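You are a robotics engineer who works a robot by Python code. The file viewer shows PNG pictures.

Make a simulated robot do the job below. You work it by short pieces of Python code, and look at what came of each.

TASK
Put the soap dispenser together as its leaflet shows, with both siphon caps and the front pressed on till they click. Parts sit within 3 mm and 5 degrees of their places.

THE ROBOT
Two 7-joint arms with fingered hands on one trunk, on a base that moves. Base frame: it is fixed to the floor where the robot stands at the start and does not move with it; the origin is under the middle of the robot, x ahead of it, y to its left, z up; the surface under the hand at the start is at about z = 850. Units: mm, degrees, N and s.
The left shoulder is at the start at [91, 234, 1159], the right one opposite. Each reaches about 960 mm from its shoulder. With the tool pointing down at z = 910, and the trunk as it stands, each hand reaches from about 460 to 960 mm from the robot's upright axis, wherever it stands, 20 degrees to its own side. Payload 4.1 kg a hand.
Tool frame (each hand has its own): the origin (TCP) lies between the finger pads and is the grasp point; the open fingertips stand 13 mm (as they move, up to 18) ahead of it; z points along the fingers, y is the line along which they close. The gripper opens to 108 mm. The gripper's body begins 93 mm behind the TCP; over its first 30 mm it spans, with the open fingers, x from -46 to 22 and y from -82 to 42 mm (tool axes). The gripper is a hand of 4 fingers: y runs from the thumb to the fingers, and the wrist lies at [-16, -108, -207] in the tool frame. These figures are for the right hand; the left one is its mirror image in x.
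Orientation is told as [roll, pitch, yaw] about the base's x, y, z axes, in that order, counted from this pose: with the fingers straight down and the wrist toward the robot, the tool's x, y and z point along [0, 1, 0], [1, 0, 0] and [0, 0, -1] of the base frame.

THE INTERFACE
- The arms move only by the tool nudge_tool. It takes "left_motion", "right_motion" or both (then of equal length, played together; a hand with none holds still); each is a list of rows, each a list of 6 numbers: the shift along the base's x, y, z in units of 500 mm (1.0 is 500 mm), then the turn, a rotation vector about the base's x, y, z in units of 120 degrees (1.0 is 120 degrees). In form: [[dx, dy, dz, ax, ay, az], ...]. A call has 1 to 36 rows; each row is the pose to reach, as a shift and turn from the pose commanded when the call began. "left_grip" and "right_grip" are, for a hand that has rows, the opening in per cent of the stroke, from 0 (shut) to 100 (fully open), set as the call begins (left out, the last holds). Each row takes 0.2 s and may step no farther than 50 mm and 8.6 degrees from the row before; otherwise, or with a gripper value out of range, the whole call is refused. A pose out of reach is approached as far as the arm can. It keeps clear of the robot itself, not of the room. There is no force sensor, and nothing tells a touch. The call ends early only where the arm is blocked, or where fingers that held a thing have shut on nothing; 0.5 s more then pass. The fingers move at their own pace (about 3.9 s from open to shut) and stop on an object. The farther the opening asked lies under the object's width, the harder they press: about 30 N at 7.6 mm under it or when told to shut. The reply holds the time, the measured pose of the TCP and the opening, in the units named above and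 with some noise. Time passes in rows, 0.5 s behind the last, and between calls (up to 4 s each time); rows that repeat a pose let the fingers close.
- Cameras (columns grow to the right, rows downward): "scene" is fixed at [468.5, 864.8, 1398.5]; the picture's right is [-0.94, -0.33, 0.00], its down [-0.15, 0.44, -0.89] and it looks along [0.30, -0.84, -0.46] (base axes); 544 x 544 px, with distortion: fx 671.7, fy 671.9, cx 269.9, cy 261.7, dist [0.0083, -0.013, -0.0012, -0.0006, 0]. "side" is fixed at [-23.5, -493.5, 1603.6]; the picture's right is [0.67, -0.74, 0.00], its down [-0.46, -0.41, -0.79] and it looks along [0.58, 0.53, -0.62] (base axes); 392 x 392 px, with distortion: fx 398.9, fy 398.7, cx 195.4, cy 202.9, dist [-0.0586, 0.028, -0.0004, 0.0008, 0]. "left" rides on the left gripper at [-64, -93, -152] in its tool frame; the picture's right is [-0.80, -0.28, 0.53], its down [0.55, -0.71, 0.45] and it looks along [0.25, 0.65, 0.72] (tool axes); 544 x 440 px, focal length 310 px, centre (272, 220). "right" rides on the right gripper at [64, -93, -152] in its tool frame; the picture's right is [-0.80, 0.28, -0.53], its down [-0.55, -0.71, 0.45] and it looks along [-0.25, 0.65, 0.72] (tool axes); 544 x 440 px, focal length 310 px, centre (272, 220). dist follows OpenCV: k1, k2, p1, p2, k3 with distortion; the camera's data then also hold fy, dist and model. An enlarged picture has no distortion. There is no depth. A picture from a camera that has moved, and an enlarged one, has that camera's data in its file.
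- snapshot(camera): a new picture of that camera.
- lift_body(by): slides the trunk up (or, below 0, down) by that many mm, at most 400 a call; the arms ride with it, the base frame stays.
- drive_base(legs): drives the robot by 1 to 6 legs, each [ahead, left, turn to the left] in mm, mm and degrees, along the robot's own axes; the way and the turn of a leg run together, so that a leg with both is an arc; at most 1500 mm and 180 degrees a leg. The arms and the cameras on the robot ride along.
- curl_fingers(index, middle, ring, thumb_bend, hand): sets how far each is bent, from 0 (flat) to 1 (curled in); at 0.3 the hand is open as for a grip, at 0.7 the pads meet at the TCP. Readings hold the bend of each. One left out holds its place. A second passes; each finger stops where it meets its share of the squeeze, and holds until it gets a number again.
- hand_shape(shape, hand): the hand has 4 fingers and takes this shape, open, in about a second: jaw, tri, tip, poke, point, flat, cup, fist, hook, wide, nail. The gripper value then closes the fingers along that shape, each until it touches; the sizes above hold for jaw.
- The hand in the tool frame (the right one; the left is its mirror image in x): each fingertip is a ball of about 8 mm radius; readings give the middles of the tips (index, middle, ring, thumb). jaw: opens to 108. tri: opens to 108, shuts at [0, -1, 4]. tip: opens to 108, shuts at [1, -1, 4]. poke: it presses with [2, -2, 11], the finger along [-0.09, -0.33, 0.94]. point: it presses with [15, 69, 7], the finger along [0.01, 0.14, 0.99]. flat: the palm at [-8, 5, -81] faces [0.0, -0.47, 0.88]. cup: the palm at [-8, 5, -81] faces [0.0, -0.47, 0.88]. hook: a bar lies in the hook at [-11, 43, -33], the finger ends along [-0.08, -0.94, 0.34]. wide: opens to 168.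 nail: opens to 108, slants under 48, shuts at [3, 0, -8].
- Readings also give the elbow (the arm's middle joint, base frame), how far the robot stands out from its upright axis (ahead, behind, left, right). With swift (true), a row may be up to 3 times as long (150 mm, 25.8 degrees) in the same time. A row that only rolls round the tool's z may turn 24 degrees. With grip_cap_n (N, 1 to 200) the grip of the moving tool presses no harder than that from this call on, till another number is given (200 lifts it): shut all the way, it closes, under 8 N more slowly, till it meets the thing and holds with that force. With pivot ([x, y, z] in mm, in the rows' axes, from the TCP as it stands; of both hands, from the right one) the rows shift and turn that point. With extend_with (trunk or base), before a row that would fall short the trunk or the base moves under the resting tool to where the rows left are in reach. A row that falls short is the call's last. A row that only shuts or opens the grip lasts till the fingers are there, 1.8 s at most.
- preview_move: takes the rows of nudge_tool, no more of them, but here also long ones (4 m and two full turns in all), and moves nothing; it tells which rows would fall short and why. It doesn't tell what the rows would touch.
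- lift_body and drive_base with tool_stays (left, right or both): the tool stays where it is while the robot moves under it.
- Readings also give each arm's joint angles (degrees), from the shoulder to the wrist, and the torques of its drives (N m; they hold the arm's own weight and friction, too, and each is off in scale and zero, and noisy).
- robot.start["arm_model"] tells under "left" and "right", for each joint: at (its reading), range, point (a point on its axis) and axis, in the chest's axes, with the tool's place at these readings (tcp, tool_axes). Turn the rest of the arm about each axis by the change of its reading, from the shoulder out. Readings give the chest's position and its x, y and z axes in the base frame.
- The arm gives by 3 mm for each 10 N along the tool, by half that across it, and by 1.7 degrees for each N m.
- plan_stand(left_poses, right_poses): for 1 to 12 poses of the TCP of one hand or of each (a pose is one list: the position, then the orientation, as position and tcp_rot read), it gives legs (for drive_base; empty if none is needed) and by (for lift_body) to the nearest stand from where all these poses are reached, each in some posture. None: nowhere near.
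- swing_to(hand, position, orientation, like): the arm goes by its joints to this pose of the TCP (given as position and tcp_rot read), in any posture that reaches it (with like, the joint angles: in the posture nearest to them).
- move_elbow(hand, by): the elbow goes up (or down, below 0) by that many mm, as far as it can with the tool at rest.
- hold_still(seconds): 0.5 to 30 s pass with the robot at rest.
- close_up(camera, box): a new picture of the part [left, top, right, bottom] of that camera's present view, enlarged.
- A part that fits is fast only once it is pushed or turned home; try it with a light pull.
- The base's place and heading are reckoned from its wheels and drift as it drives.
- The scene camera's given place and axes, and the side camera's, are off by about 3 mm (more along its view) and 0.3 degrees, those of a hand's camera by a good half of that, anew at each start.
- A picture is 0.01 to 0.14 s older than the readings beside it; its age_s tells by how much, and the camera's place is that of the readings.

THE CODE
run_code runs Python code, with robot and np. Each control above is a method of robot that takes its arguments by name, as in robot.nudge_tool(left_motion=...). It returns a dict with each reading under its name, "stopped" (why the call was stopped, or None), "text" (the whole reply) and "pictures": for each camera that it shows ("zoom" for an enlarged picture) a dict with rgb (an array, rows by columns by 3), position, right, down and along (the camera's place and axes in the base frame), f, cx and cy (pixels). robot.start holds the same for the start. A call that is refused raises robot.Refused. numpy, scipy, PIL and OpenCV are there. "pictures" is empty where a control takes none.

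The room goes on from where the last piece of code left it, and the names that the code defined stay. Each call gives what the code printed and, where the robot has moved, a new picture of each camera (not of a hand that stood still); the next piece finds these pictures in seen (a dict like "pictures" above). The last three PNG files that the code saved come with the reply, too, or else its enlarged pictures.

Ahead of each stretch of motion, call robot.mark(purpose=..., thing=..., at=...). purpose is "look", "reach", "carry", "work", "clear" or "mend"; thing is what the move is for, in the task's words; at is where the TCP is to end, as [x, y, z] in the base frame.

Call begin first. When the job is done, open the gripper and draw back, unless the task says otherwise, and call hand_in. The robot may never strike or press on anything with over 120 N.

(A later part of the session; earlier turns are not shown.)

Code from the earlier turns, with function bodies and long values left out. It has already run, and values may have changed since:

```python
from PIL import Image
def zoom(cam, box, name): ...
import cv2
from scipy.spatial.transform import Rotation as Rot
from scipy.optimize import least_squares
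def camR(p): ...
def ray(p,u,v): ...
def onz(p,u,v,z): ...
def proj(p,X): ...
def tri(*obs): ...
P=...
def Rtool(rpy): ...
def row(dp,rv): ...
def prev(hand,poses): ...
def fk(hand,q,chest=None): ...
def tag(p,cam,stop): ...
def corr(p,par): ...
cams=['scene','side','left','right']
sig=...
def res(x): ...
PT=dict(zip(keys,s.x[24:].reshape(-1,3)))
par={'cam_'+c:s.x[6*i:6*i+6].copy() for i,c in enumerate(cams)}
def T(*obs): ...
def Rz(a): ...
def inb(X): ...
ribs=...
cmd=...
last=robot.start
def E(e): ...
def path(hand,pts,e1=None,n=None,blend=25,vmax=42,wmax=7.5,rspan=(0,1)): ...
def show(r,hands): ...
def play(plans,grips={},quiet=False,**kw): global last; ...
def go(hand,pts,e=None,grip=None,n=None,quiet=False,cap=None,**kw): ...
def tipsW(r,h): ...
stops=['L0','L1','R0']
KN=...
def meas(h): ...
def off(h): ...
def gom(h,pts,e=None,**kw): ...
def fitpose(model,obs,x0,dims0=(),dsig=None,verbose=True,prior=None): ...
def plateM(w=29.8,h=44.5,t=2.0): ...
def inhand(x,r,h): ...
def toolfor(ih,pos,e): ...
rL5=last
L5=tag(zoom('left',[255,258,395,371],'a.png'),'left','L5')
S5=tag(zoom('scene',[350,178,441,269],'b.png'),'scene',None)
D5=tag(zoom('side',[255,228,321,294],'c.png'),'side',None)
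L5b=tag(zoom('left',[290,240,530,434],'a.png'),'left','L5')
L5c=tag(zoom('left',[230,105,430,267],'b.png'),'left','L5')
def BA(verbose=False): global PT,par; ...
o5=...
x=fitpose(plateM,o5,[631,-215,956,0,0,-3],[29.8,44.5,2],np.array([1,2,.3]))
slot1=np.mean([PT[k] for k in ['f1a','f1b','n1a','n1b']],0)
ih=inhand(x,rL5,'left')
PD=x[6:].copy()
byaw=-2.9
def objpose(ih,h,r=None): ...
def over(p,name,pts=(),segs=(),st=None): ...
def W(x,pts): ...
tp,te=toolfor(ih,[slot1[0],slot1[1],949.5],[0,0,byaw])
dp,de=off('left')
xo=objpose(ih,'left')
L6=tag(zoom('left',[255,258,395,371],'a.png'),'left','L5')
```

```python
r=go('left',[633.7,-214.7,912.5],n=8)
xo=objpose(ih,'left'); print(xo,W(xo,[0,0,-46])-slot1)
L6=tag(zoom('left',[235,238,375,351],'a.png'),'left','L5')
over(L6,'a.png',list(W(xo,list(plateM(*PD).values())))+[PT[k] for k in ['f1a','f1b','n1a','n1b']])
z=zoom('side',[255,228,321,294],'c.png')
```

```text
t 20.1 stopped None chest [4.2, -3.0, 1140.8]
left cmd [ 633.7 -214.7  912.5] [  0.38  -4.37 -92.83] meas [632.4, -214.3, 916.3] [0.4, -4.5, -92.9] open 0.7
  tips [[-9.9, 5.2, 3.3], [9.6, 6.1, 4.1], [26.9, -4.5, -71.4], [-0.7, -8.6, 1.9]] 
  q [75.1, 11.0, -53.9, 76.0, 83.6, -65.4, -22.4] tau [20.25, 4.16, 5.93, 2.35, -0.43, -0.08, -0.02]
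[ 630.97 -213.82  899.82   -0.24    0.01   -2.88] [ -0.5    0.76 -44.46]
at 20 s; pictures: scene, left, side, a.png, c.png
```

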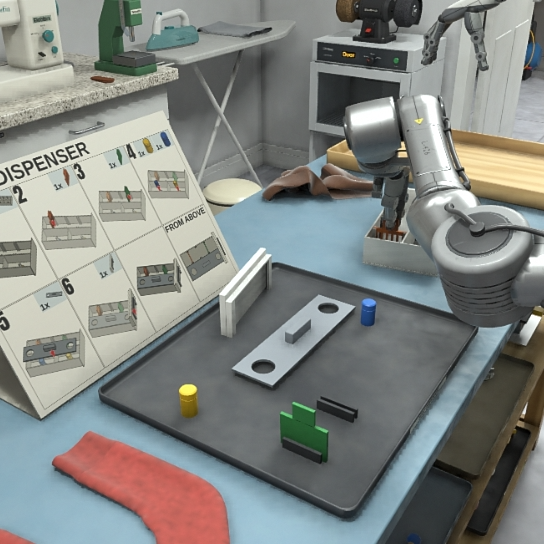

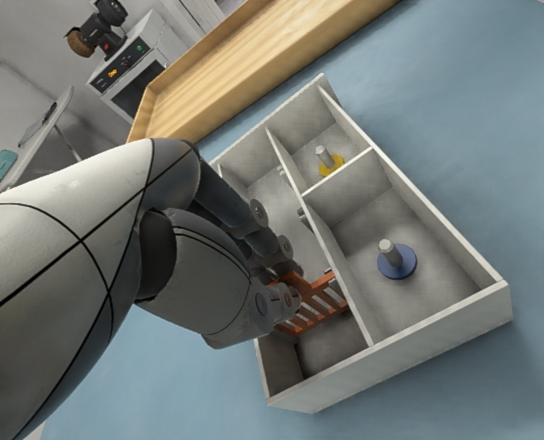

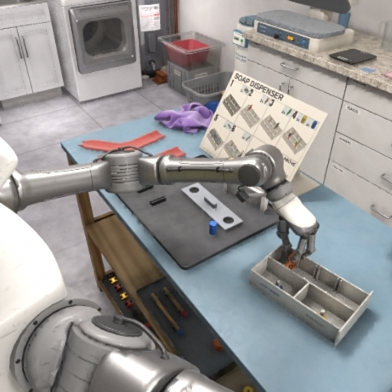

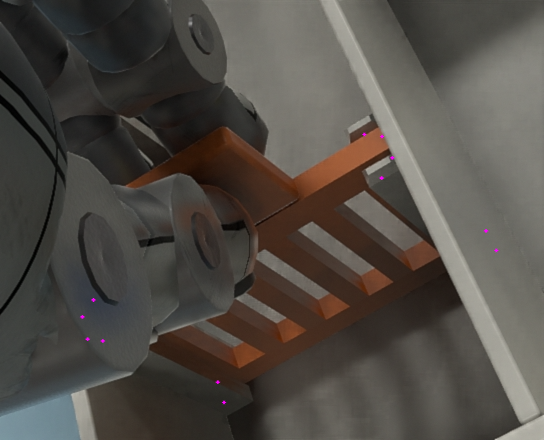

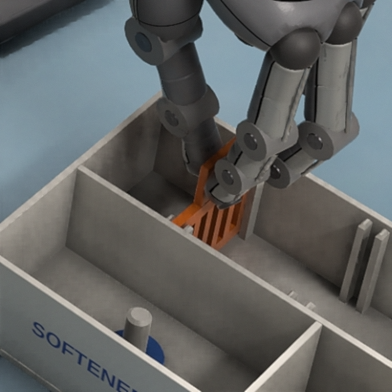

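```python
robot.mark(purpose='clear',thing='orange grille',at=[633,-214,985])
r=go('left',[633.5,-214.5,916.5],grip=20,n=3)
gc=np.mean([PT[k] for k in ['gr_a+','gr_a-','gr_b+','gr_b-']],0); d=PT['gr_a+']+PT['gr_a-']-PT['gr_b+']-PT['gr_b-']; gy=np.degrees(np.arctan2(d[1],d[0])); print(gc,gy)
if last['left_opening']>12:
    robot.mark(purpose='reach',thing='green divider',at=[float(gc[0]),float(gc[1]),916])
    r=go('left',[[633,-214,985],[gc[0],gc[1],985],[gc[0]+1,gc[1],950]],[0,0,gy-90],blend=20)
    rL7=last
    L7=tag(zoom('left',[265,255,385,352],'a.png'),'left','L7')
    over(L7,'b.png',[PT[k] for k in ['gr_a+','gr_a-','gr_b+','gr_b-']])
    D7=tag(zoom('side',[255,228,321,294],'c.png'),'side',None)
```

```text
t 21.1 stopped None chest [4.6, -3.2, 1140.7]
left cmd [ 633.5 -214.5  916.5] [  0.38  -4.37 -92.83] meas [630.2, -215.2, 918.9] [0.4, -4.4, -92.9] open 18.4
  tips [[-9.1, 17.4, 3.8], [10.2, 15.4, 4.6], [27.3, -5.0, -66.5], [1.4, -17.9, 2.6]] 
  q [75.2, 11.1, -53.9, 76.4, 83.5, -65.6, -21.9] tau [23.74, 4.73, 8.76, 3.21, -0.48, 0.74, 0.03]
[627.67 315.91 901.01] -13.842086353913116
t 25.9 stopped None chest [4.8, -1.1, 1141.4]
left cmd [628.67 315.91 950.  ] [   0.      0.   -103.84] meas [627.8, 312.5, 950.7] [0.0, 0.2, -103.7] open 21.5
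  tips [[-8.9, 17.7, 4.3], [9.9, 17.0, 5.1], [27.3, -7.7, -60.5], [1.4, -17.9, 2.6]] 
  q [55.7, 60.2, -32.5, 88.3, 112.3, -95.6, -63.7] tau [20.09, 13.7, 8.85, 2.48, 0.02, 0.23, 0.12]
at 26 s; pictures: scene, left, side, a.png, b.png, c.png
```

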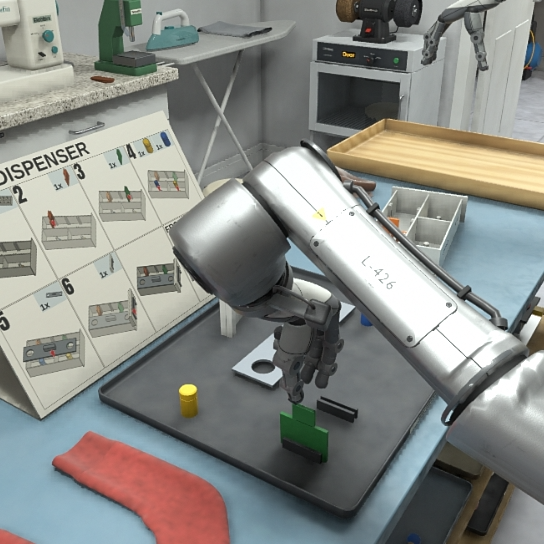

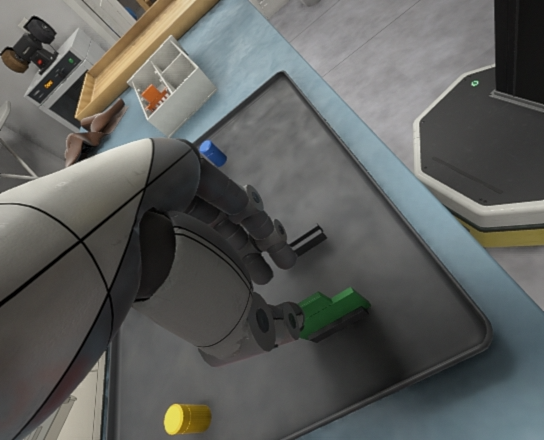

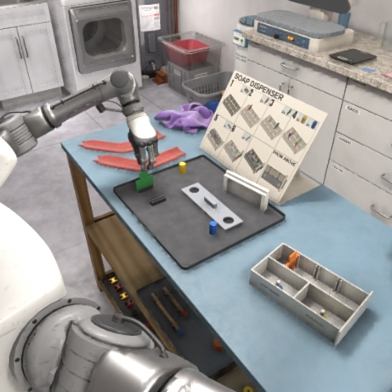

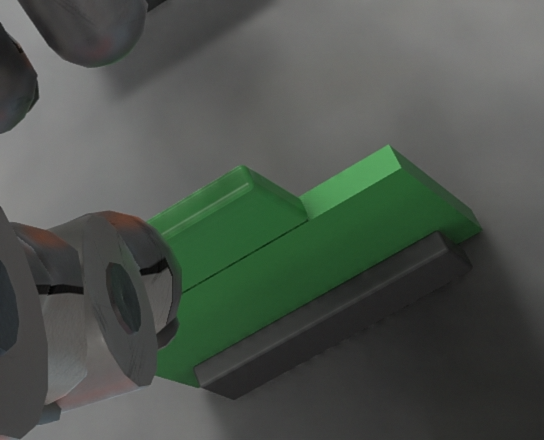

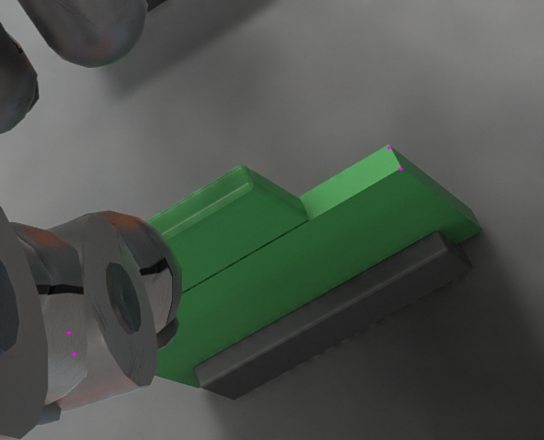

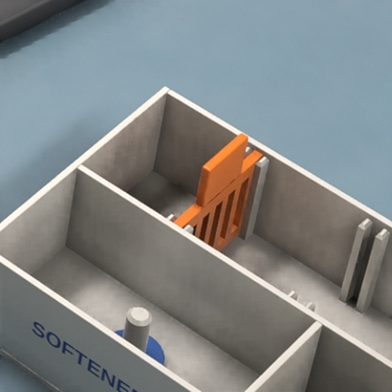

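```python
L7y=tag(zoom('left',[145,367,235,440],'c.png'),'left','L7')
r=go('left',[627.8,316.3,915.5],grip=16,n=4)
p,e=meas('left'); err=np.array([627.4,315,916.5])-p; print(err)
r=go('left',cmd['left'][0]+np.clip(err,-2,2)*0.8,grip=0,cap=15,n=4)
z=tag(zoom('left',[255,245,375,342],'a.png'),'left','L7')
```

```text
t 26.9 stopped None chest [4.8, -1.0, 1141.8]
left cmd [627.8 316.3 915.5] [   0.      0.   -103.84] meas [624.2, 315.7, 916.1] [0.0, 0.2, -103.6] open 14.6
  tips [[-9.0, 14.9, 3.8], [9.8, 15.1, 5.4], [26.7, -7.3, -60.0], [-0.1, -15.9, 2.9]] 
  q [53.2, 60.0, -34.4, 88.6, 111.1, -92.7, -66.0] tau [20.69, 13.05, 9.37, 2.36, -0.02, 0.29, 0.07]
[ 3.2 -0.7  0.4]
t 29.2 stopped None chest [4.5, -1.2, 1141.8]
left cmd [629.4  315.74 915.82] [   0.      0.   -103.84] meas [626.1, 315.6, 918.5] [0.1, 0.3, -103.7] open 0.0
  tips [[-8.9, 6.7, 4.1], [10.3, 6.2, 4.2], [26.9, -4.8, -71.5], [-1.1, -8.2, 3.4]] 
  q [53.5, 59.8, -34.5, 88.0, 111.0, -92.9, -66.3] tau [20.24, 12.55, 9.18, 1.27, -0.44, 0.32, 0.05]
at 29 s; pictures: scene, left, side, c.png, a.png
```

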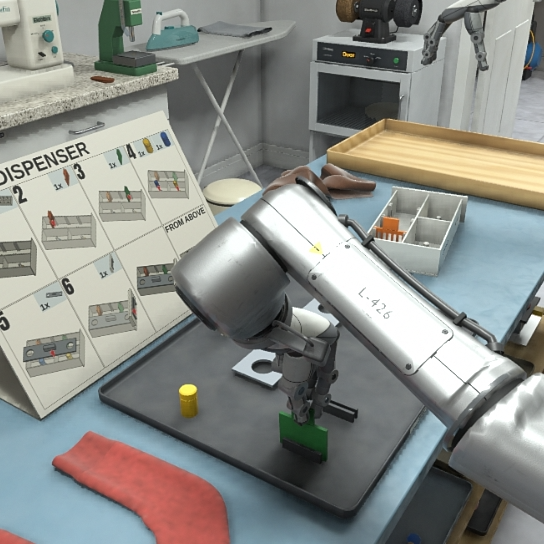

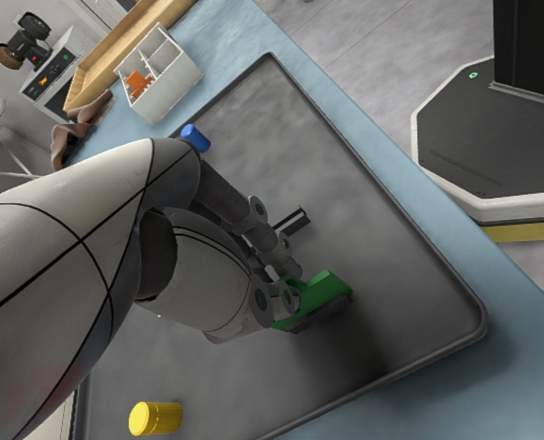

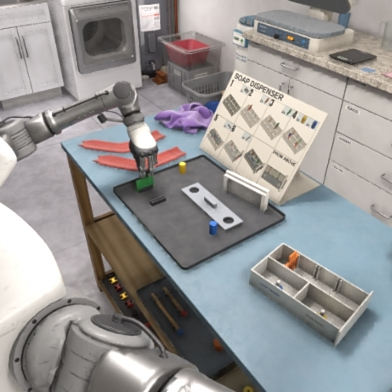

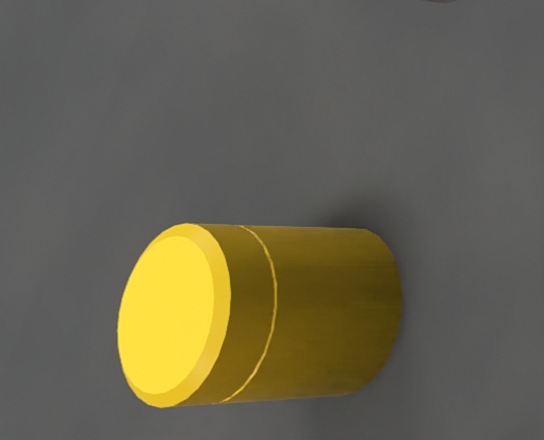

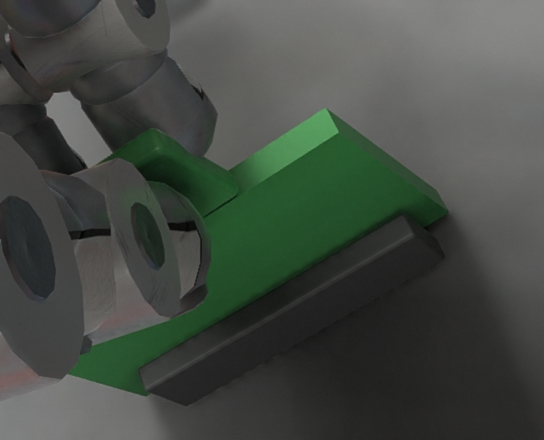

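```python
slot3=np.mean([PT[k] for k in ['f3a','f3b','n3a','n3b']],0); print(slot3)
robot.mark(purpose='carry',thing='green divider',at=[626,-330,917])
pl=path('left',[[629,315.7,1012],[626.5,-329,1012],[626.5,-329,975]],[0.2,-3,-92.8],blend=18)
t=robot.preview_move(left_motion=pl[0])['text']; print(t)
if t.startswith('every'):
    r=play({'left':pl}); rL8=last
    L8=tag(zoom('left',[255,258,395,371],'a.png'),'left','L8')
    S8=tag(zoom('scene',[360,160,451,251],'b.png'),'scene',None)
    D8=tag(zoom('side',[295,250,361,316],'c.png'),'side',None)
```

```text
[ 625.46 -330.09  898.31]
every row is in reach
left fingertips at the last pose, as now bent (base frame): [[616.0, -335.0, 973.0], [635.0, -335.0, 973.0], [652.0, -321.0, 1047.0], [624.0, -321.0, 973.0]]
t 35.5 stopped None chest [4.5, -3.3, 1144.2]
left cmd [ 626.5 -329.   975. ] [  0.2  -3.  -92.8] meas [624.3, -329.3, 975.6] [0.3, -2.8, -92.9] open 0.0
  tips [[-8.9, 6.7, 4.1], [8.8, 4.7, 3.5], [26.9, -4.8, -71.5], [-0.9, -8.8, 3.6]] 
  q [96.3, -1.9, -64.8, 50.5, 102.0, -58.7, -26.7] tau [22.46, 9.29, 7.7, 0.46, -0.39, 0.61, -0.03]
at 35 s; pictures: scene, left, side, a.png, b.png, c.png
```

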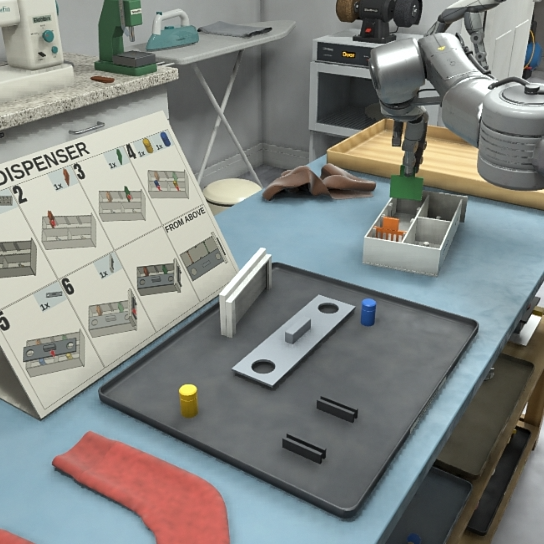

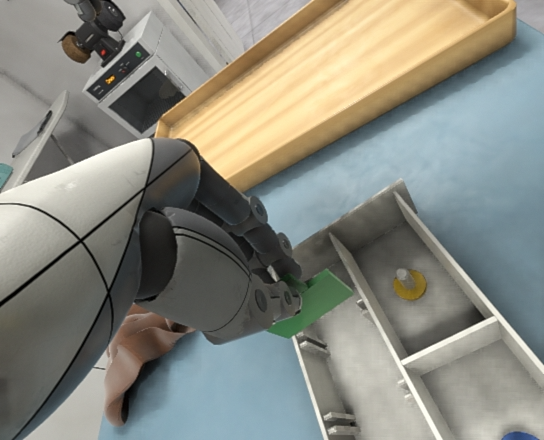

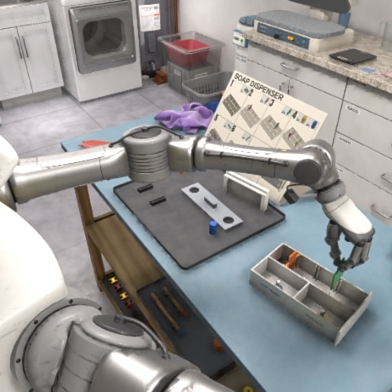

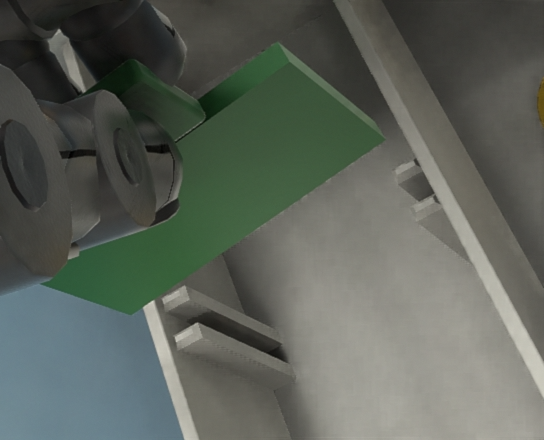

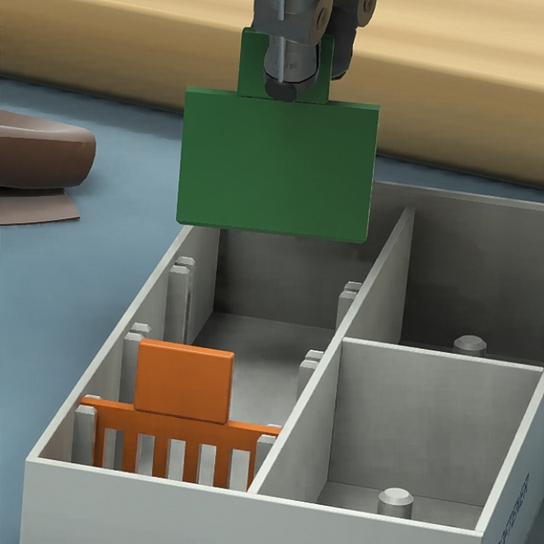

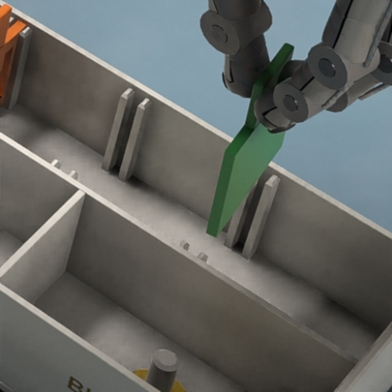

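```python
bo=(PT['body_rear_far']+PT['body_rear_near'])/2
bkeys=['f1a','f1b','n1a','n1b','f3a','f3b','n3a','n3b','body_rear_far','body_rear_near','post1','post2','flange_far','flange_near','body_bot','body_T','body_T2']
BM={k:Rz(2.9)@(PT[k]-bo) for k in bkeys}
for k in BM: print(k,BM[k])
body=np.r_[bo,0,0,-2.9]
def joint(bobs,model,oobs,x0,st,dims0=(),dsig=None,oprior=None):
    global body
    def res(x):
        pp=dict(par); pp['st_'+st]=x[3:9]; b=body.copy(); b[[0,1,5]]=x[:3]
        pc={}
        for k,p,u,v in list(bobs)+list(oobs):
            if id(p) not in pc: pc[id(p)]=corr(p,pp)
        out=[proj(pc[id(p)],W(b,BM[k]))[0]-[u,v] for k,p,u,v in bobs]
        if oobs:
            M=model(*x[15:]); out+=[proj(pc[id(p)],W(x[9:15],M[k]))[0]-[u,v] for k,p,u,v in oobs]
        out.append(x[3:9]/[.8,.8,.8,.15,.15,.15])
        if dsig is not None: out.append((x[15:]-dims0)/dsig)
        out.append((x[9:15]-x0)/(np.array(oprior) if oprior is not None else 1000))
        return np.concatenate(out)
    s=least_squares(res,np.r_[body[[0,1,5]],np.zeros(6),x0,dims0],loss='soft_l1',f_scale=1.5)
    body[[0,1,5]]=s.x[:3]; par['st_'+st]=s.x[3:9].copy()
    print('body',body,'stop',s.x[3:9],'\nobj',s.x[9:],'rms',np.sqrt(np.mean(s.fun**2)))
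    for i,(k,p,u,v) in enumerate(list(bobs)+list(oobs)):
        e=s.fun[2*i:2*i+2]
        if np.abs(e).max()>2: print('   ',k,p['cam'],e)
    return s.x[9:]
L8b=tag(zoom('left',[310,170,544,380],'a.png'),'left','L8')
```

```text
f1a [ 59.26 -45.98  -2.62]
f1b [ 59.25 -53.68  -2.76]
n1a [  5.08 -45.91  -3.02]
n1b [  4.56 -53.93  -2.7 ]
f3a [  59.19 -161.39   -2.68]
f3b [  59.3  -169.41   -2.79]
n3a [   4.5  -161.17   -2.62]
n3b [   4.54 -169.39   -2.94]
body_rear_far [65.03  0.   -0.08]
body_rear_near [-65.03  -0.     0.08]
post1 [-31.69 -59.85 -20.9 ]
post2 [ -32.03 -179.89  -20.69]
flange_far [  73.77 -239.72    5.43]
flange_near [ -73.2  -240.26    5.2 ]
body_bot [-64.85  -0.14 -51.74]
body_T [  -0.77 -120.03   -0.1 ]
body_T2 [ 0.02 -2.36 -0.08]
at 35 s; pictures: a.png
```

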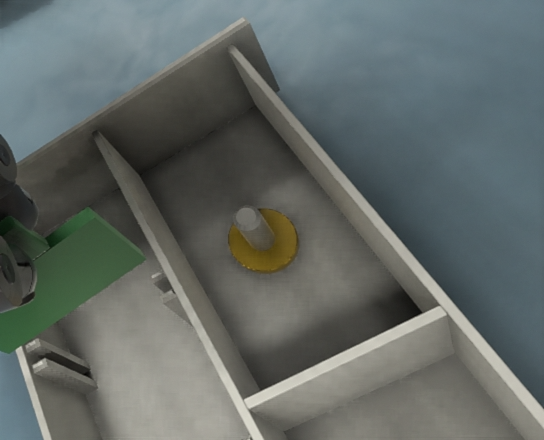

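```python
b8=[('f3a',L8,185,334),('f3b',L8,174,297),('n3a',L8,424,203),('n3b',L8,405,168),('post2',L8b,247,215),('flange_near',L8b,243,17),('body_T',L8b,243,405),
('f3a',S8,179,267),('f3b',S8,184,258),('n3a',S8,350,293),('n3b',S8,354,284),('post1',S8,395,493),('post2',S8,470,340),('body_rear_far',S8,27,461),('body_T',S8,342,339),
('f3a',D8,257,166),('f3b',D8,275,177),('post2',D8,165,358),('body_rear_far',D7,165,87),('post1',D7,138,316)]
b8=[b for b in b8 if not (b[0]=='f3a' and b[1] is D8)]
o8=[('b+',L8,289,62),('b-',L8,277,41),('a+l',L8,131,314),('b+l',L8,385,140),
('a+',S8,186,91),('a-',S8,187,86),('b+',S8,378,110),('b-',S8,380,104),('a+l',S8,176,220),('b+l',S8,365,239),
('b+',D8,223,153),('b-',D8,232,157),('b+l',D8,207,232),('b-l',D8,216,236)]
x=joint(b8,plateM,o8,np.array([625,-330,957,0,0,-3.]),'L8',PD,np.array([.2,.3,.1]))
slot3=W(body,np.mean([BM[k] for k in ['f3a','f3b','n3a','n3b']],0)); print(slot3, W(x,[0,0,-46])-slot3)
ih=inhand(x,rL8,'left'); tp,te=toolfor(ih,[slot3[0],slot3[1],949.5],[0,0,body[5]]); print(tp,te,ih[0])
```

```text
body [ 602.53 -163.28  901.06    0.      0.     -2.89] stop [ 0.31  0.34  0.14 -0.04 -0.1  -0.02] 
obj [ 626.39 -330.53  957.99   -2.95   -0.09    2.46   29.68   43.99    2.07] rms 0.9409244421352333
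    flange_near left [-2.23 -0.32]
    post1 scene [1.81 2.01]
    body_T scene [-1.64 -2.03]
    f3b side [-2.46  2.58]
    b- side [ 2.69 -0.57]
[ 626.05 -330.02  898.31] [ 0.51 -2.87 13.75]
[ 624.07 -329.51  967.15] [ -0.06   0.13 -98.24] [ 2.05  0.26 17.65]
at 35 s; pictures: none, as the robot has not moved
```

```python
dp,de=off('left')
r=go('left',tp+dp*[.7,.5,0],te+de*.5,n=5); rL9=last
xo=objpose(ih,'left'); print(xo,W(xo,[0,0,-46])-slot3)
L9=tag(zoom('left',[255,258,395,371],'a.png'),'left','L9')
over(L9,'b.png',list(W(xo,list(plateM(*PD).values())))+[W(body,BM[k]) for k in ['f3a','f3b','n3a','n3b']],st='L8')
S9=tag(zoom('scene',[360,160,451,251],'c.png'),'scene',None)
```

```text
t 37.7 stopped None chest [4.5, -3.5, 1144.7]
left cmd [ 625.61 -329.36  967.15] [ -0.11   0.03 -98.19] meas [623.6, -328.4, 970.4] [-0.2, 0.0, -97.3] open 0.1
  tips [[-9.5, 7.7, 3.4], [10.9, 4.5, 3.8], [26.9, -4.8, -71.5], [-0.9, -8.8, 3.6]] 
  q [100.1, -6.0, -67.1, 39.5, 110.4, -62.7, -37.2] tau [22.29, 11.09, 5.58, 0.17, -0.39, 0.61, 0.09]
[ 625.54 -328.91  952.74   -0.12    0.15   -1.95] [-0.63  1.02  8.44]
at 38 s; pictures: scene, left, side, a.png, b.png, c.png
```

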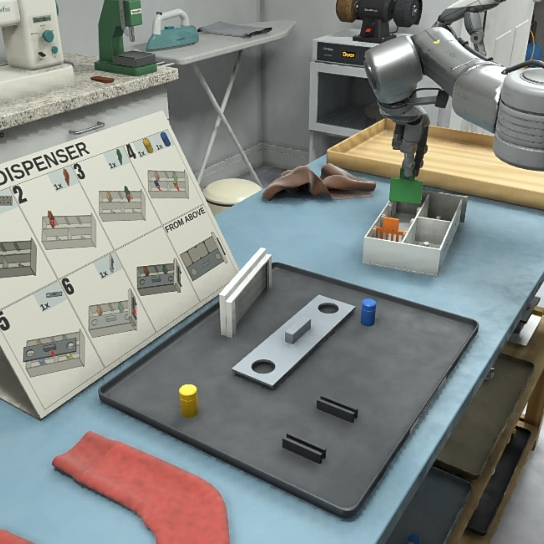

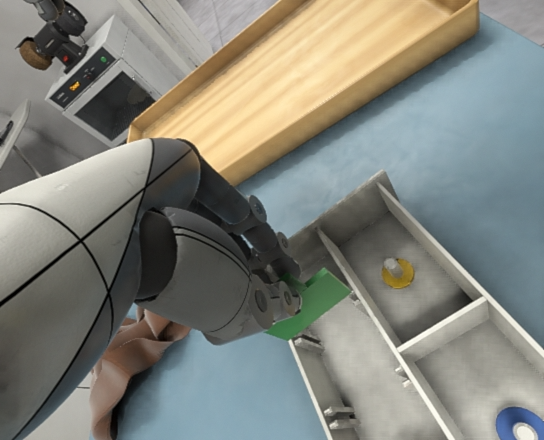

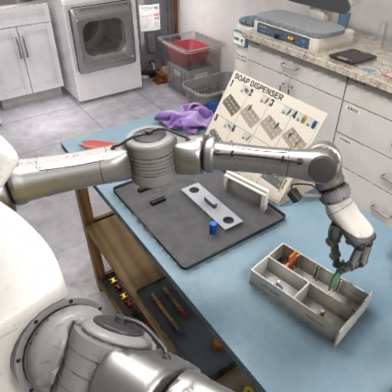

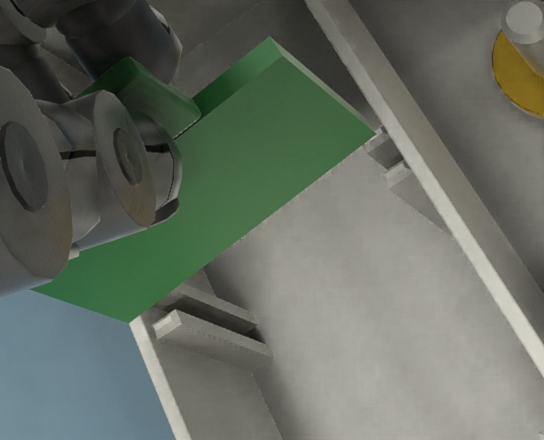

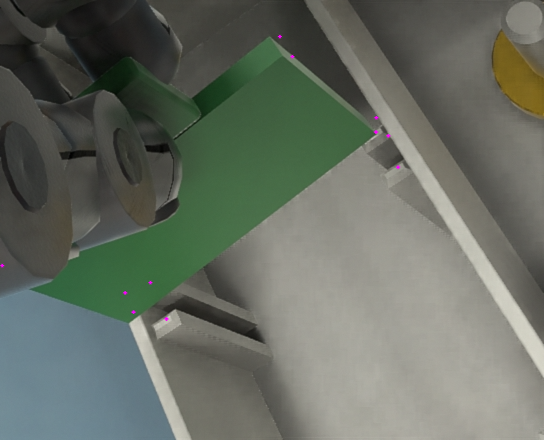

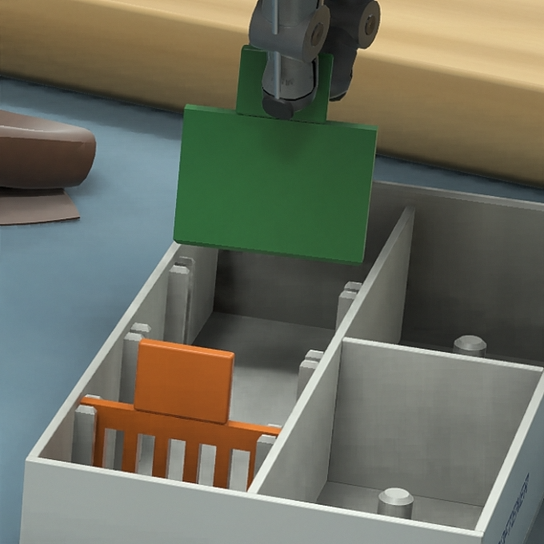

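```python
D9=tag(zoom('side',[295,250,361,316],'c.png'),'side',None)
L9=tag(zoom('left',[255,258,395,371],'a.png'),'left','L9')
L9b=tag(zoom('left',[290,160,524,370],'b.png'),'left','L9')
print(L9['position'],L9b['position'])
```

```text
[ 572.4 -229.2 1122.5] [ 572.4 -229.2 1122.5]
at 38 s; pictures: c.png, a.png, b.png
```

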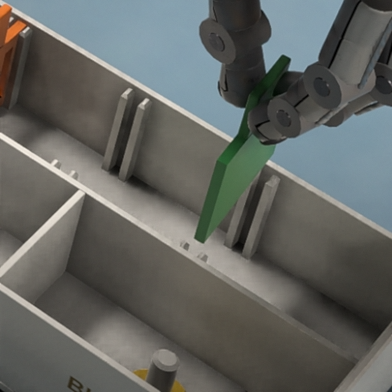

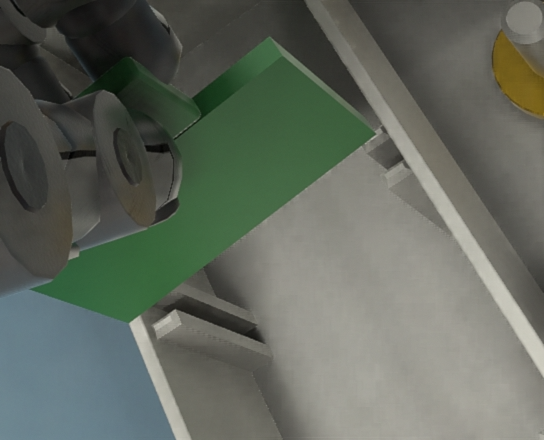

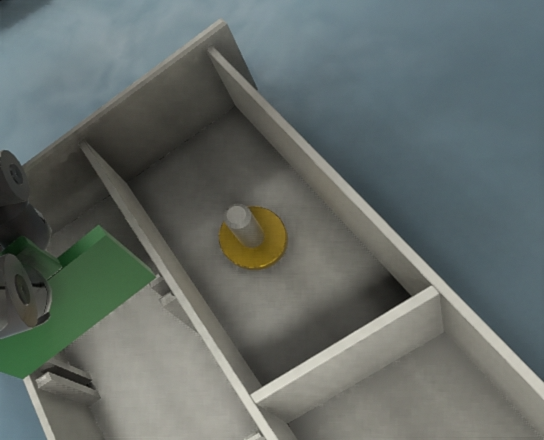

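```python
bfix=[b for b in b8 if b[1]['cam']!='left']
b9=bfix+[('f3a',L9,166,321),('n3a',L9,396,169),('n3b',L9,375,137),('post2',L9,524,16),('flange_near',L9b,220,19),('body_T',L9b,250,397)]
o9=[('b+',L9,282,56),('b-',L9,269,36),('a+l',L9,129,323),('b+l',L9,376,133),
('a+',S9,184,109),('a-',S9,186,104),('b+',S9,375,131),('b-',S9,377,125),('a+l',S9,173,238),('b+l',S9,362,259),
('b+',D9,216,161),('b-',D9,225,165),('b+l',D9,194,238),('b-l',D9,203,242)]
x=joint(b9,plateM,o9,np.array([625,-330,957,0,0,-3.]),'L9',PD,np.array([.2,.3,.1]))
slot3=W(body,np.mean([BM[k] for k in ['f3a','f3b','n3a','n3b']],0)); print(slot3, W(x,[0,0,-46])-slot3)
ih=inhand(x,rL9,'left'); tp,te=toolfor(ih,[slot3[0],slot3[1],948],[0,0,body[5]]); print(tp,te,ih[0])
pl=path('left',[tp,tp+[0,0,-50]],te); print(robot.preview_move(left_motion=pl[0])['text'])
```

```text
body [ 602.47 -163.36  901.06    0.      0.     -2.88] stop [ 0.17 -0.27 -0.46  0.03 -0.01  0.05] 
obj [ 626.4  -329.31  952.09   -0.62   -0.27    1.19   29.72   43.8     2.05] rms 0.9644160059055936
    post1 scene [2.07 1.92]
    body_T scene [-1.42 -2.11]
    f3b side [-2.34  2.74]
    n3b left [-1.25 -2.46]
    flange_near left [-2.45 -0.79]
[ 626.   -330.1   898.31] [0.62 0.29 7.79]
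[ 623.35 -329.2   966.33] [  -0.56    0.58 -101.37] [ 2.95  0.55 18.3 ]
left hand would fall short: row 1, 2 (row 1: the arm would meet the robot's body; short by 8.0 mm and 1.0 degrees; no clear posture reaches the last pose from here; it does with the base 100.0 mm ahead and 0.0 to the left; it does with the tool turned by [-6.0, -29.0, 0.0] degrees about the base axes; with extend_with the robot looks for a place from which the rows are in reach)
left fingertips at the last pose, as now bent (base frame): [[611.0, -334.0, 915.0], [631.0, -335.0, 915.0], [650.0, -329.0, 989.0], [622.0, -319.0, 916.0]]
at 38 s; pictures: scene, side
```

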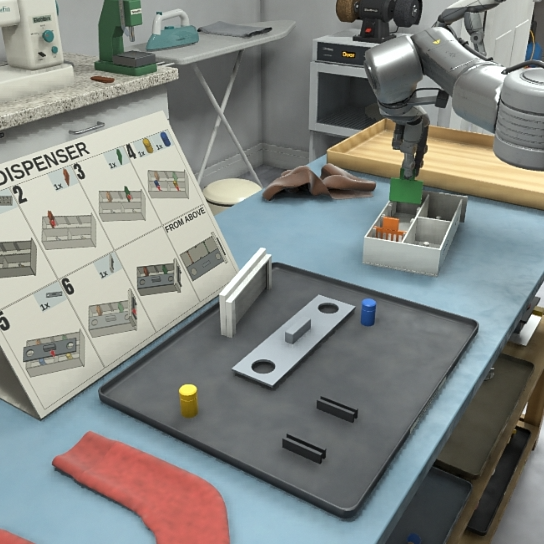

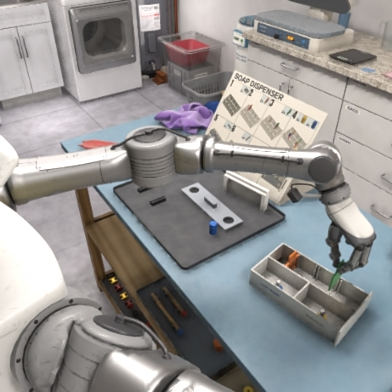

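```python
robot.mark(purpose='carry',thing='green divider',at=[624,-329,917])
r=robot.drive_base(legs=[[0,-150,0]],tool_stays='left'); last=r
print(r['text'])
rL10=last
L10=tag(zoom('left',[255,258,395,371],'a.png'),'left','L10')
S10=tag(zoom('scene',[360,160,451,251],'b.png'),'scene',None)
D10=tag(zoom('side',[295,250,361,316],'c.png'),'side',None)
```

```text
t: 42.0
left_position: [621.7, -329.6, 970.5]
left_tcp_rot: [-0.2, -0.1, -97.8]
left_opening: 0.0
left_shape: tri
left_bend: [0.7, 0.71, 1.0, 0.7]
left_fingertips: [[-10.2, 7.0, 4.5], [6.9, 5.0, 4.3], [26.9, -4.8, -71.5], [-0.9, -8.8, 3.6]]
left_joint angles: [93.5, 22.4, -74.0, 79.5, 110.9, -56.0, -27.2]
left_joint torques: [24.16, 8.55, 9.9, -1.04, -0.5, 0.65, 0.03]
left_elbow: [473.8, 75.4, 1196.5]
right_position: [587.8, -753.2, 1115.5]
right_tcp_rot: [-0.1, 0.3, -20.2]
right_opening: 108.0
right_shape: jaw
right_bend: [0.3, 0.3, 0.3, 0.3]
right_fingertips: [[9.6, 60.8, 3.4], [-10.0, 62.3, 3.9], [-28.1, 62.2, -0.5], [-6.6, -61.4, 1.9]]
right_joint angles: [47.3, 97.3, -27.4, 79.4, -94.9, 74.6, -160.7]
right_joint torques: [11.4, 16.68, 11.43, -2.13, 0.66, -0.78, 0.1]
right_elbow: [161.9, -756.9, 1227.4]
trunk travel left (down, up): [-648.0, 292.0]
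robot x, y, heading: [-0.9, -150.6, -0.1]
stands out: [702.0, 289.0, 312.0, 698.0]
chest position: [3.8, -154.9, 1140.0]
chest axes: [[1.0, -0.0012, -0.0041], [0.0012, 1.0, 0.0025], [0.0041, -0.0025, 1.0]]
at 42 s; pictures: scene, right, side, a.png, b.png, c.png
```

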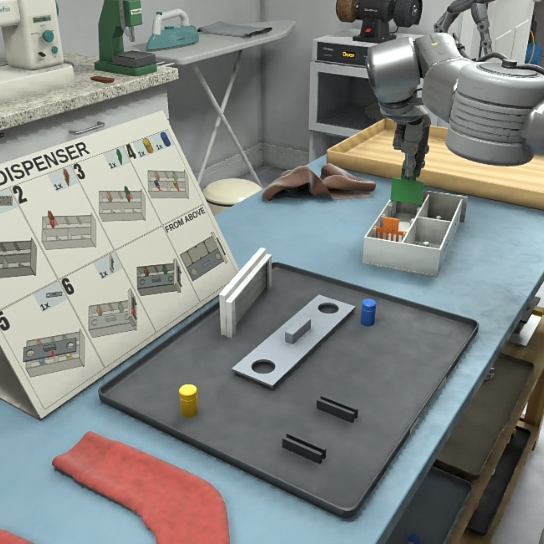

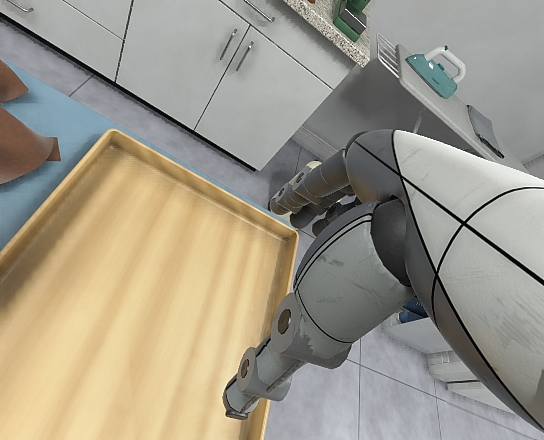

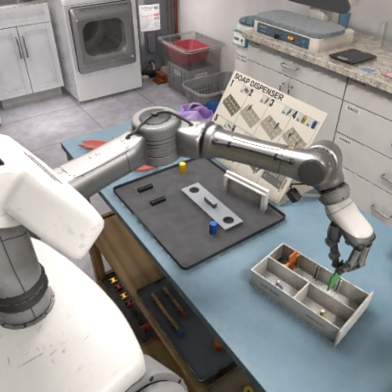

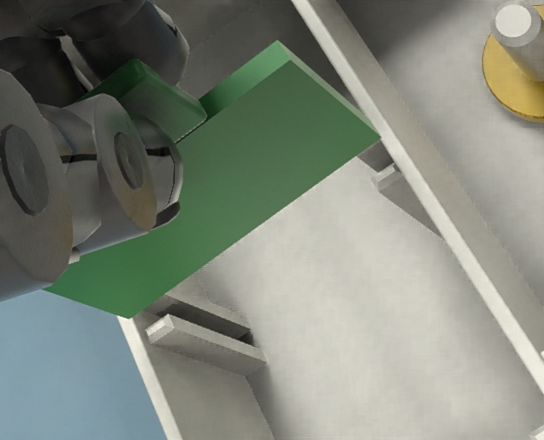

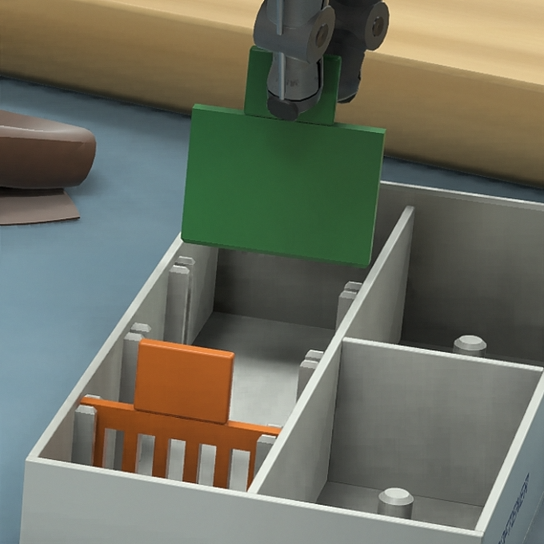

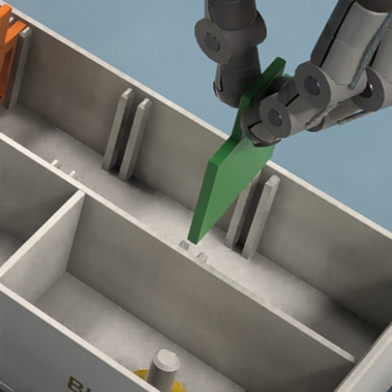

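```python
b10=bfix+[('f3a',L10,159,326),('n3a',L10,386,174),('post2',L10,513,20)]
o10=[('b+',L10,290,60),('b-',L10,278,40),('a+l',L10,130,319),('b+l',L10,381,137),
('a+',S10,192,109),('a-',S10,194,104),('b+',S10,384,134),('b-',S10,386,128),('a+l',S10,180,237),('b+l',S10,369,263),
('b+',D10,208,161),('b-',D10,217,165),('b+l',D10,188,238),('b-l',D10,196,242)]
x=joint(b10,plateM,o10,np.array([625,-330,957,0,0,-3.]),'L10',PD,np.array([.2,.3,.1]))
slot3=W(body,np.mean([BM[k] for k in ['f3a','f3b','n3a','n3b']],0)); print(slot3, W(x,[0,0,-46])-slot3)
ih=inhand(x,rL10,'left'); tp,te=toolfor(ih,[slot3[0],slot3[1],949],[0,0,body[5]]); print(tp,te,ih[0])
r=robot.preview_move(left_motion=[[0,0,0,0,0,0]]); print(r['text']); print(tipsW(last,'left'))
cmd['right']=meas('right')
```

```text
body [ 602.41 -163.38  901.06    0.      0.     -2.82] stop [-1.27  1.03 -0.96 -0.15 -0.06  0.1 ] 
obj [ 623.65 -328.16  952.44   -1.04   -0.67   -0.68   29.77   43.81    2.02] rms 0.9157133823458529
    post1 scene [2.09 1.86]
    body_T scene [-1.62 -2.16]
    f3b side [-2.3   2.52]
[ 626.11 -330.09  898.31] [-1.94  1.08  8.14]
[ 624.31 -331.79  967.06] [ -0.99   0.85 -99.94] [ 1.8  -1.72 18.06]
every row is in reach
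left fingertips at the last pose, as now bent (base frame): [[611.0, -336.0, 966.0], [630.0, -337.0, 967.0], [650.0, -329.0, 1041.0], [623.0, -322.0, 967.0]]
[[ 610.63 -335.16  966.05]
 [ 627.84 -335.5   966.18]
 [ 649.27 -328.41 1041.9 ]
 [ 621.99 -320.76  966.89]]
at 42 s; pictures: scene, side
```

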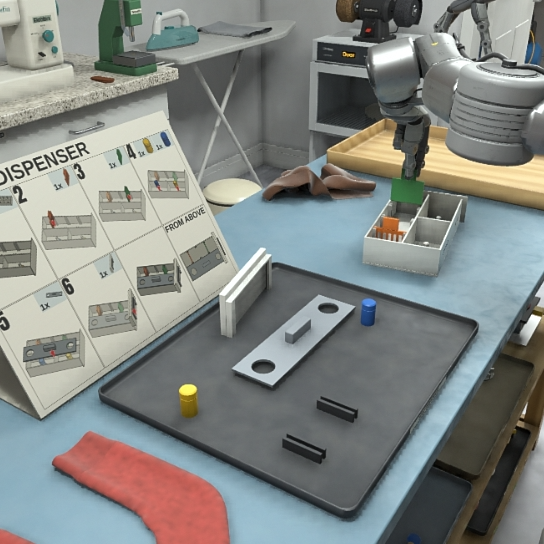

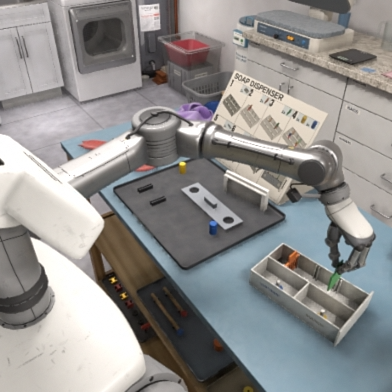

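```python
cmd['left']=(np.array([622.7,-330.6,970.7]),np.array([-0.2,-0.1,-97.9]))
dp,de=off('left')
r=go('left',tp+dp*[1,.6,1],te+de,n=4); rL11=last
xo=objpose(ih,'left'); print(xo,W(xo,[0,0,-46])-slot3)
L11=tag(zoom('left',[255,258,395,371],'a.png'),'left','L11')
S11=tag(zoom('scene',[360,160,451,251],'b.png'),'scene',None)
D11=tag(zoom('side',[295,250,361,316],'c.png'),'side',None)
```

```text
t 44.0 stopped None chest [3.9, -155.2, 1140.0]
left cmd [ 625.31 -332.39  967.26] [  -0.99    0.85 -100.04] meas [624.5, -332.4, 968.4] [-0.8, 0.8, -100.1] open 0.3
  tips [[-9.3, 6.9, 4.2], [11.9, 4.7, 2.6], [26.9, -4.8, -71.5], [-0.9, -8.8, 3.6]] 
  q [93.4, 20.2, -72.8, 75.2, 112.5, -59.5, -31.3] tau [25.05, 9.08, 9.27, -0.27, -0.49, 0.66, 0.12]
[ 626.37 -330.73  950.35   -0.08   -0.18   -2.99] [ 0.4  -0.71  6.04]
at 44 s; pictures: scene, left, side, a.png, b.png, c.png
```

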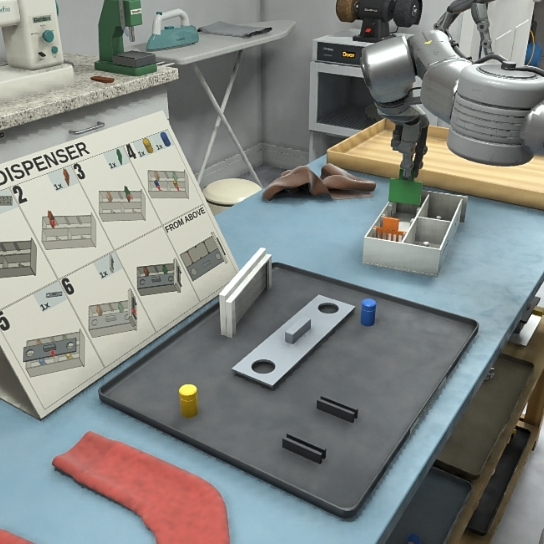

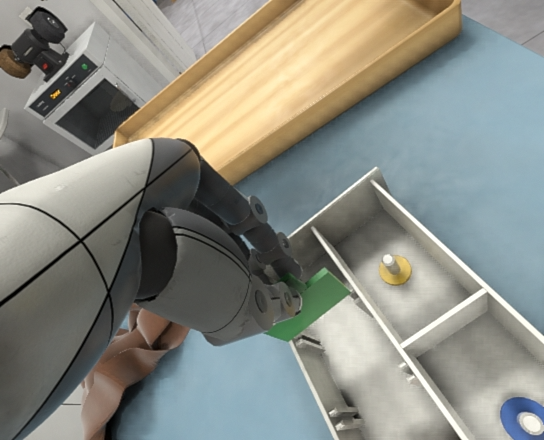

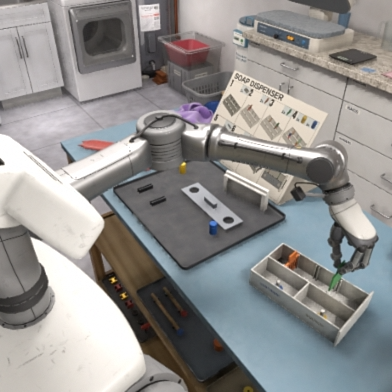

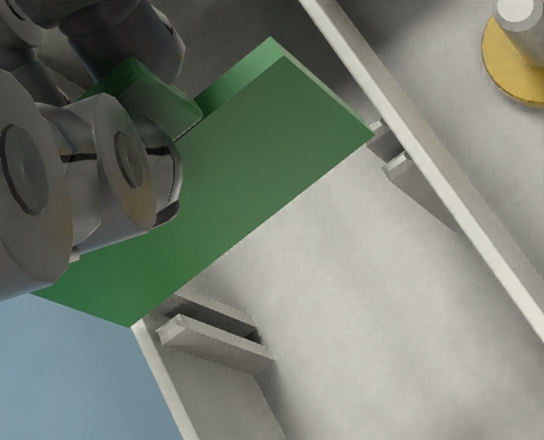

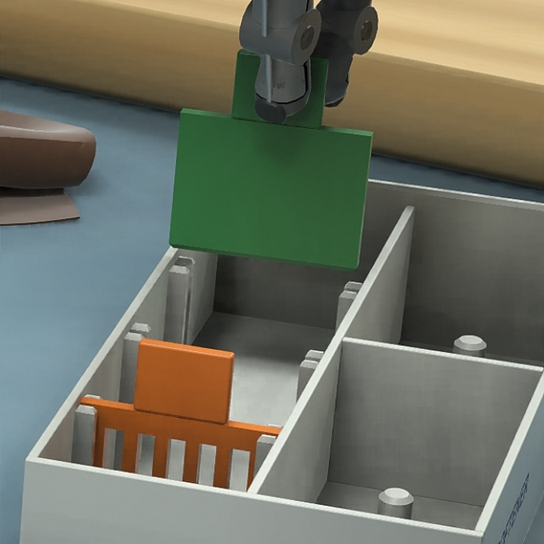

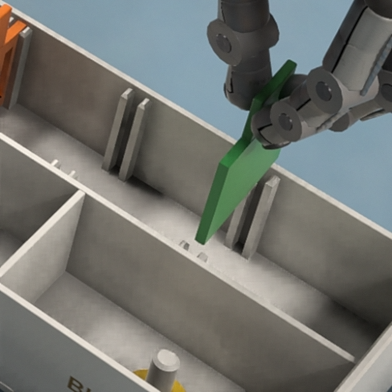

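```python
b11=bfix+[('f3a',L11,171,326),('n3a',L11,396,163),('post2',L11,515,6)]
o11=[('b+',L11,283,55),('b-',L11,270,36),('a+l',L11,130,328),('b+l',L11,375,136),
('a+',S11,180,114),('a-',S11,182,109),('b+',S11,371,137),('b-',S11,373,131),('a+l',S11,168,241),('b+l',S11,357,266),
('b+',D11,218,162),('b-',D11,227,166),('b+l',D11,195,240),('b-l',D11,204,244)]
x=joint(b11,plateM,o11,np.array([625,-330,957,0,0,-3.]),'L11',PD,np.array([.2,.3,.1]))
slot3=W(body,np.mean([BM[k] for k in ['f3a','f3b','n3a','n3b']],0)); print(slot3, W(x,[0,0,-46])-slot3)
ih11=inhand(x,rL11,'left'); print(ih11[0])
```

```text
body [ 602.48 -163.33  901.06    0.      0.     -2.85] stop [ 0.12  1.43 -1.5  -0.07 -0.02 -0.03] 
obj [ 627.74 -330.83  949.85    0.3    -0.24   -0.48   29.81   43.85    2.04] rms 1.0209802513413375
    body_T scene [-1.67 -2.1 ]
    f3b side [-2.36  2.54]
    f3a left [-2.19  1.14]
    b+l left [-0.67 -2.55]
    b- side [1.14 2.22]
[ 626.09 -330.05  898.31] [ 1.85 -0.54  5.54]
[ 3.18 -1.85 18.54]
at 44 s; pictures: none, as the robot has not moved
```

```python
def rowsto(hand,poses,grip=None,cap=None,quiet=False):
    p0,e0=cmd[hand]; rows=[]
    for p,e in poses:
        e=e0 if e is None else e
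        rows.append([float(v) for v in row(np.array(p)-p0,(E(e)*E(e0).inv()).as_rotvec(degrees=True))])
    k={} if cap is None else {'grip_cap_n':cap}
    return play({hand:(rows,(np.array(p,float),np.array(e,float)))},{hand:grip},quiet,**k)
p0,e0=cmd['left']; e1=e0+[0,0.1,-1.5]; p1=p0+[-1.5,0.5,0]
r=rowsto('left',[(p1+[0,0,-z],e1) for z in [0.3,1,2,3.5,5.5,8,11,14]])
xo=objpose(ih11,'left'); print(xo,W(xo,[0,0,-46])-slot3)
L12=tag(zoom('left',[255,258,395,371],'a.png'),'left','L11')
S12=tag(zoom('scene',[360,160,451,251],'b.png'),'scene',None)
D12=tag(zoom('side',[295,250,361,316],'c.png'),'side',None)
```

```text
t 46.1 stopped None chest [3.8, -155.1, 1140.0]
left cmd [ 623.81 -331.89  953.26] [  -0.99    0.95 -101.54] meas [623.0, -333.2, 953.8] [-1.1, 0.9, -101.6] open 0.3
  tips [[-9.3, 6.9, 4.2], [11.2, 4.0, 3.5], [26.9, -4.8, -71.5], [-0.9, -8.8, 3.6]] 
  q [92.0, 19.5, -72.7, 74.7, 112.1, -59.9, -33.4] tau [24.28, 8.78, 9.27, -0.23, -0.4, 0.58, 0.13]
[ 626.19 -331.67  935.24    0.45    0.04   -1.97] [ 0.08 -1.25 -9.07]
at 46 s; pictures: scene, left, side, a.png, b.png, c.png
```

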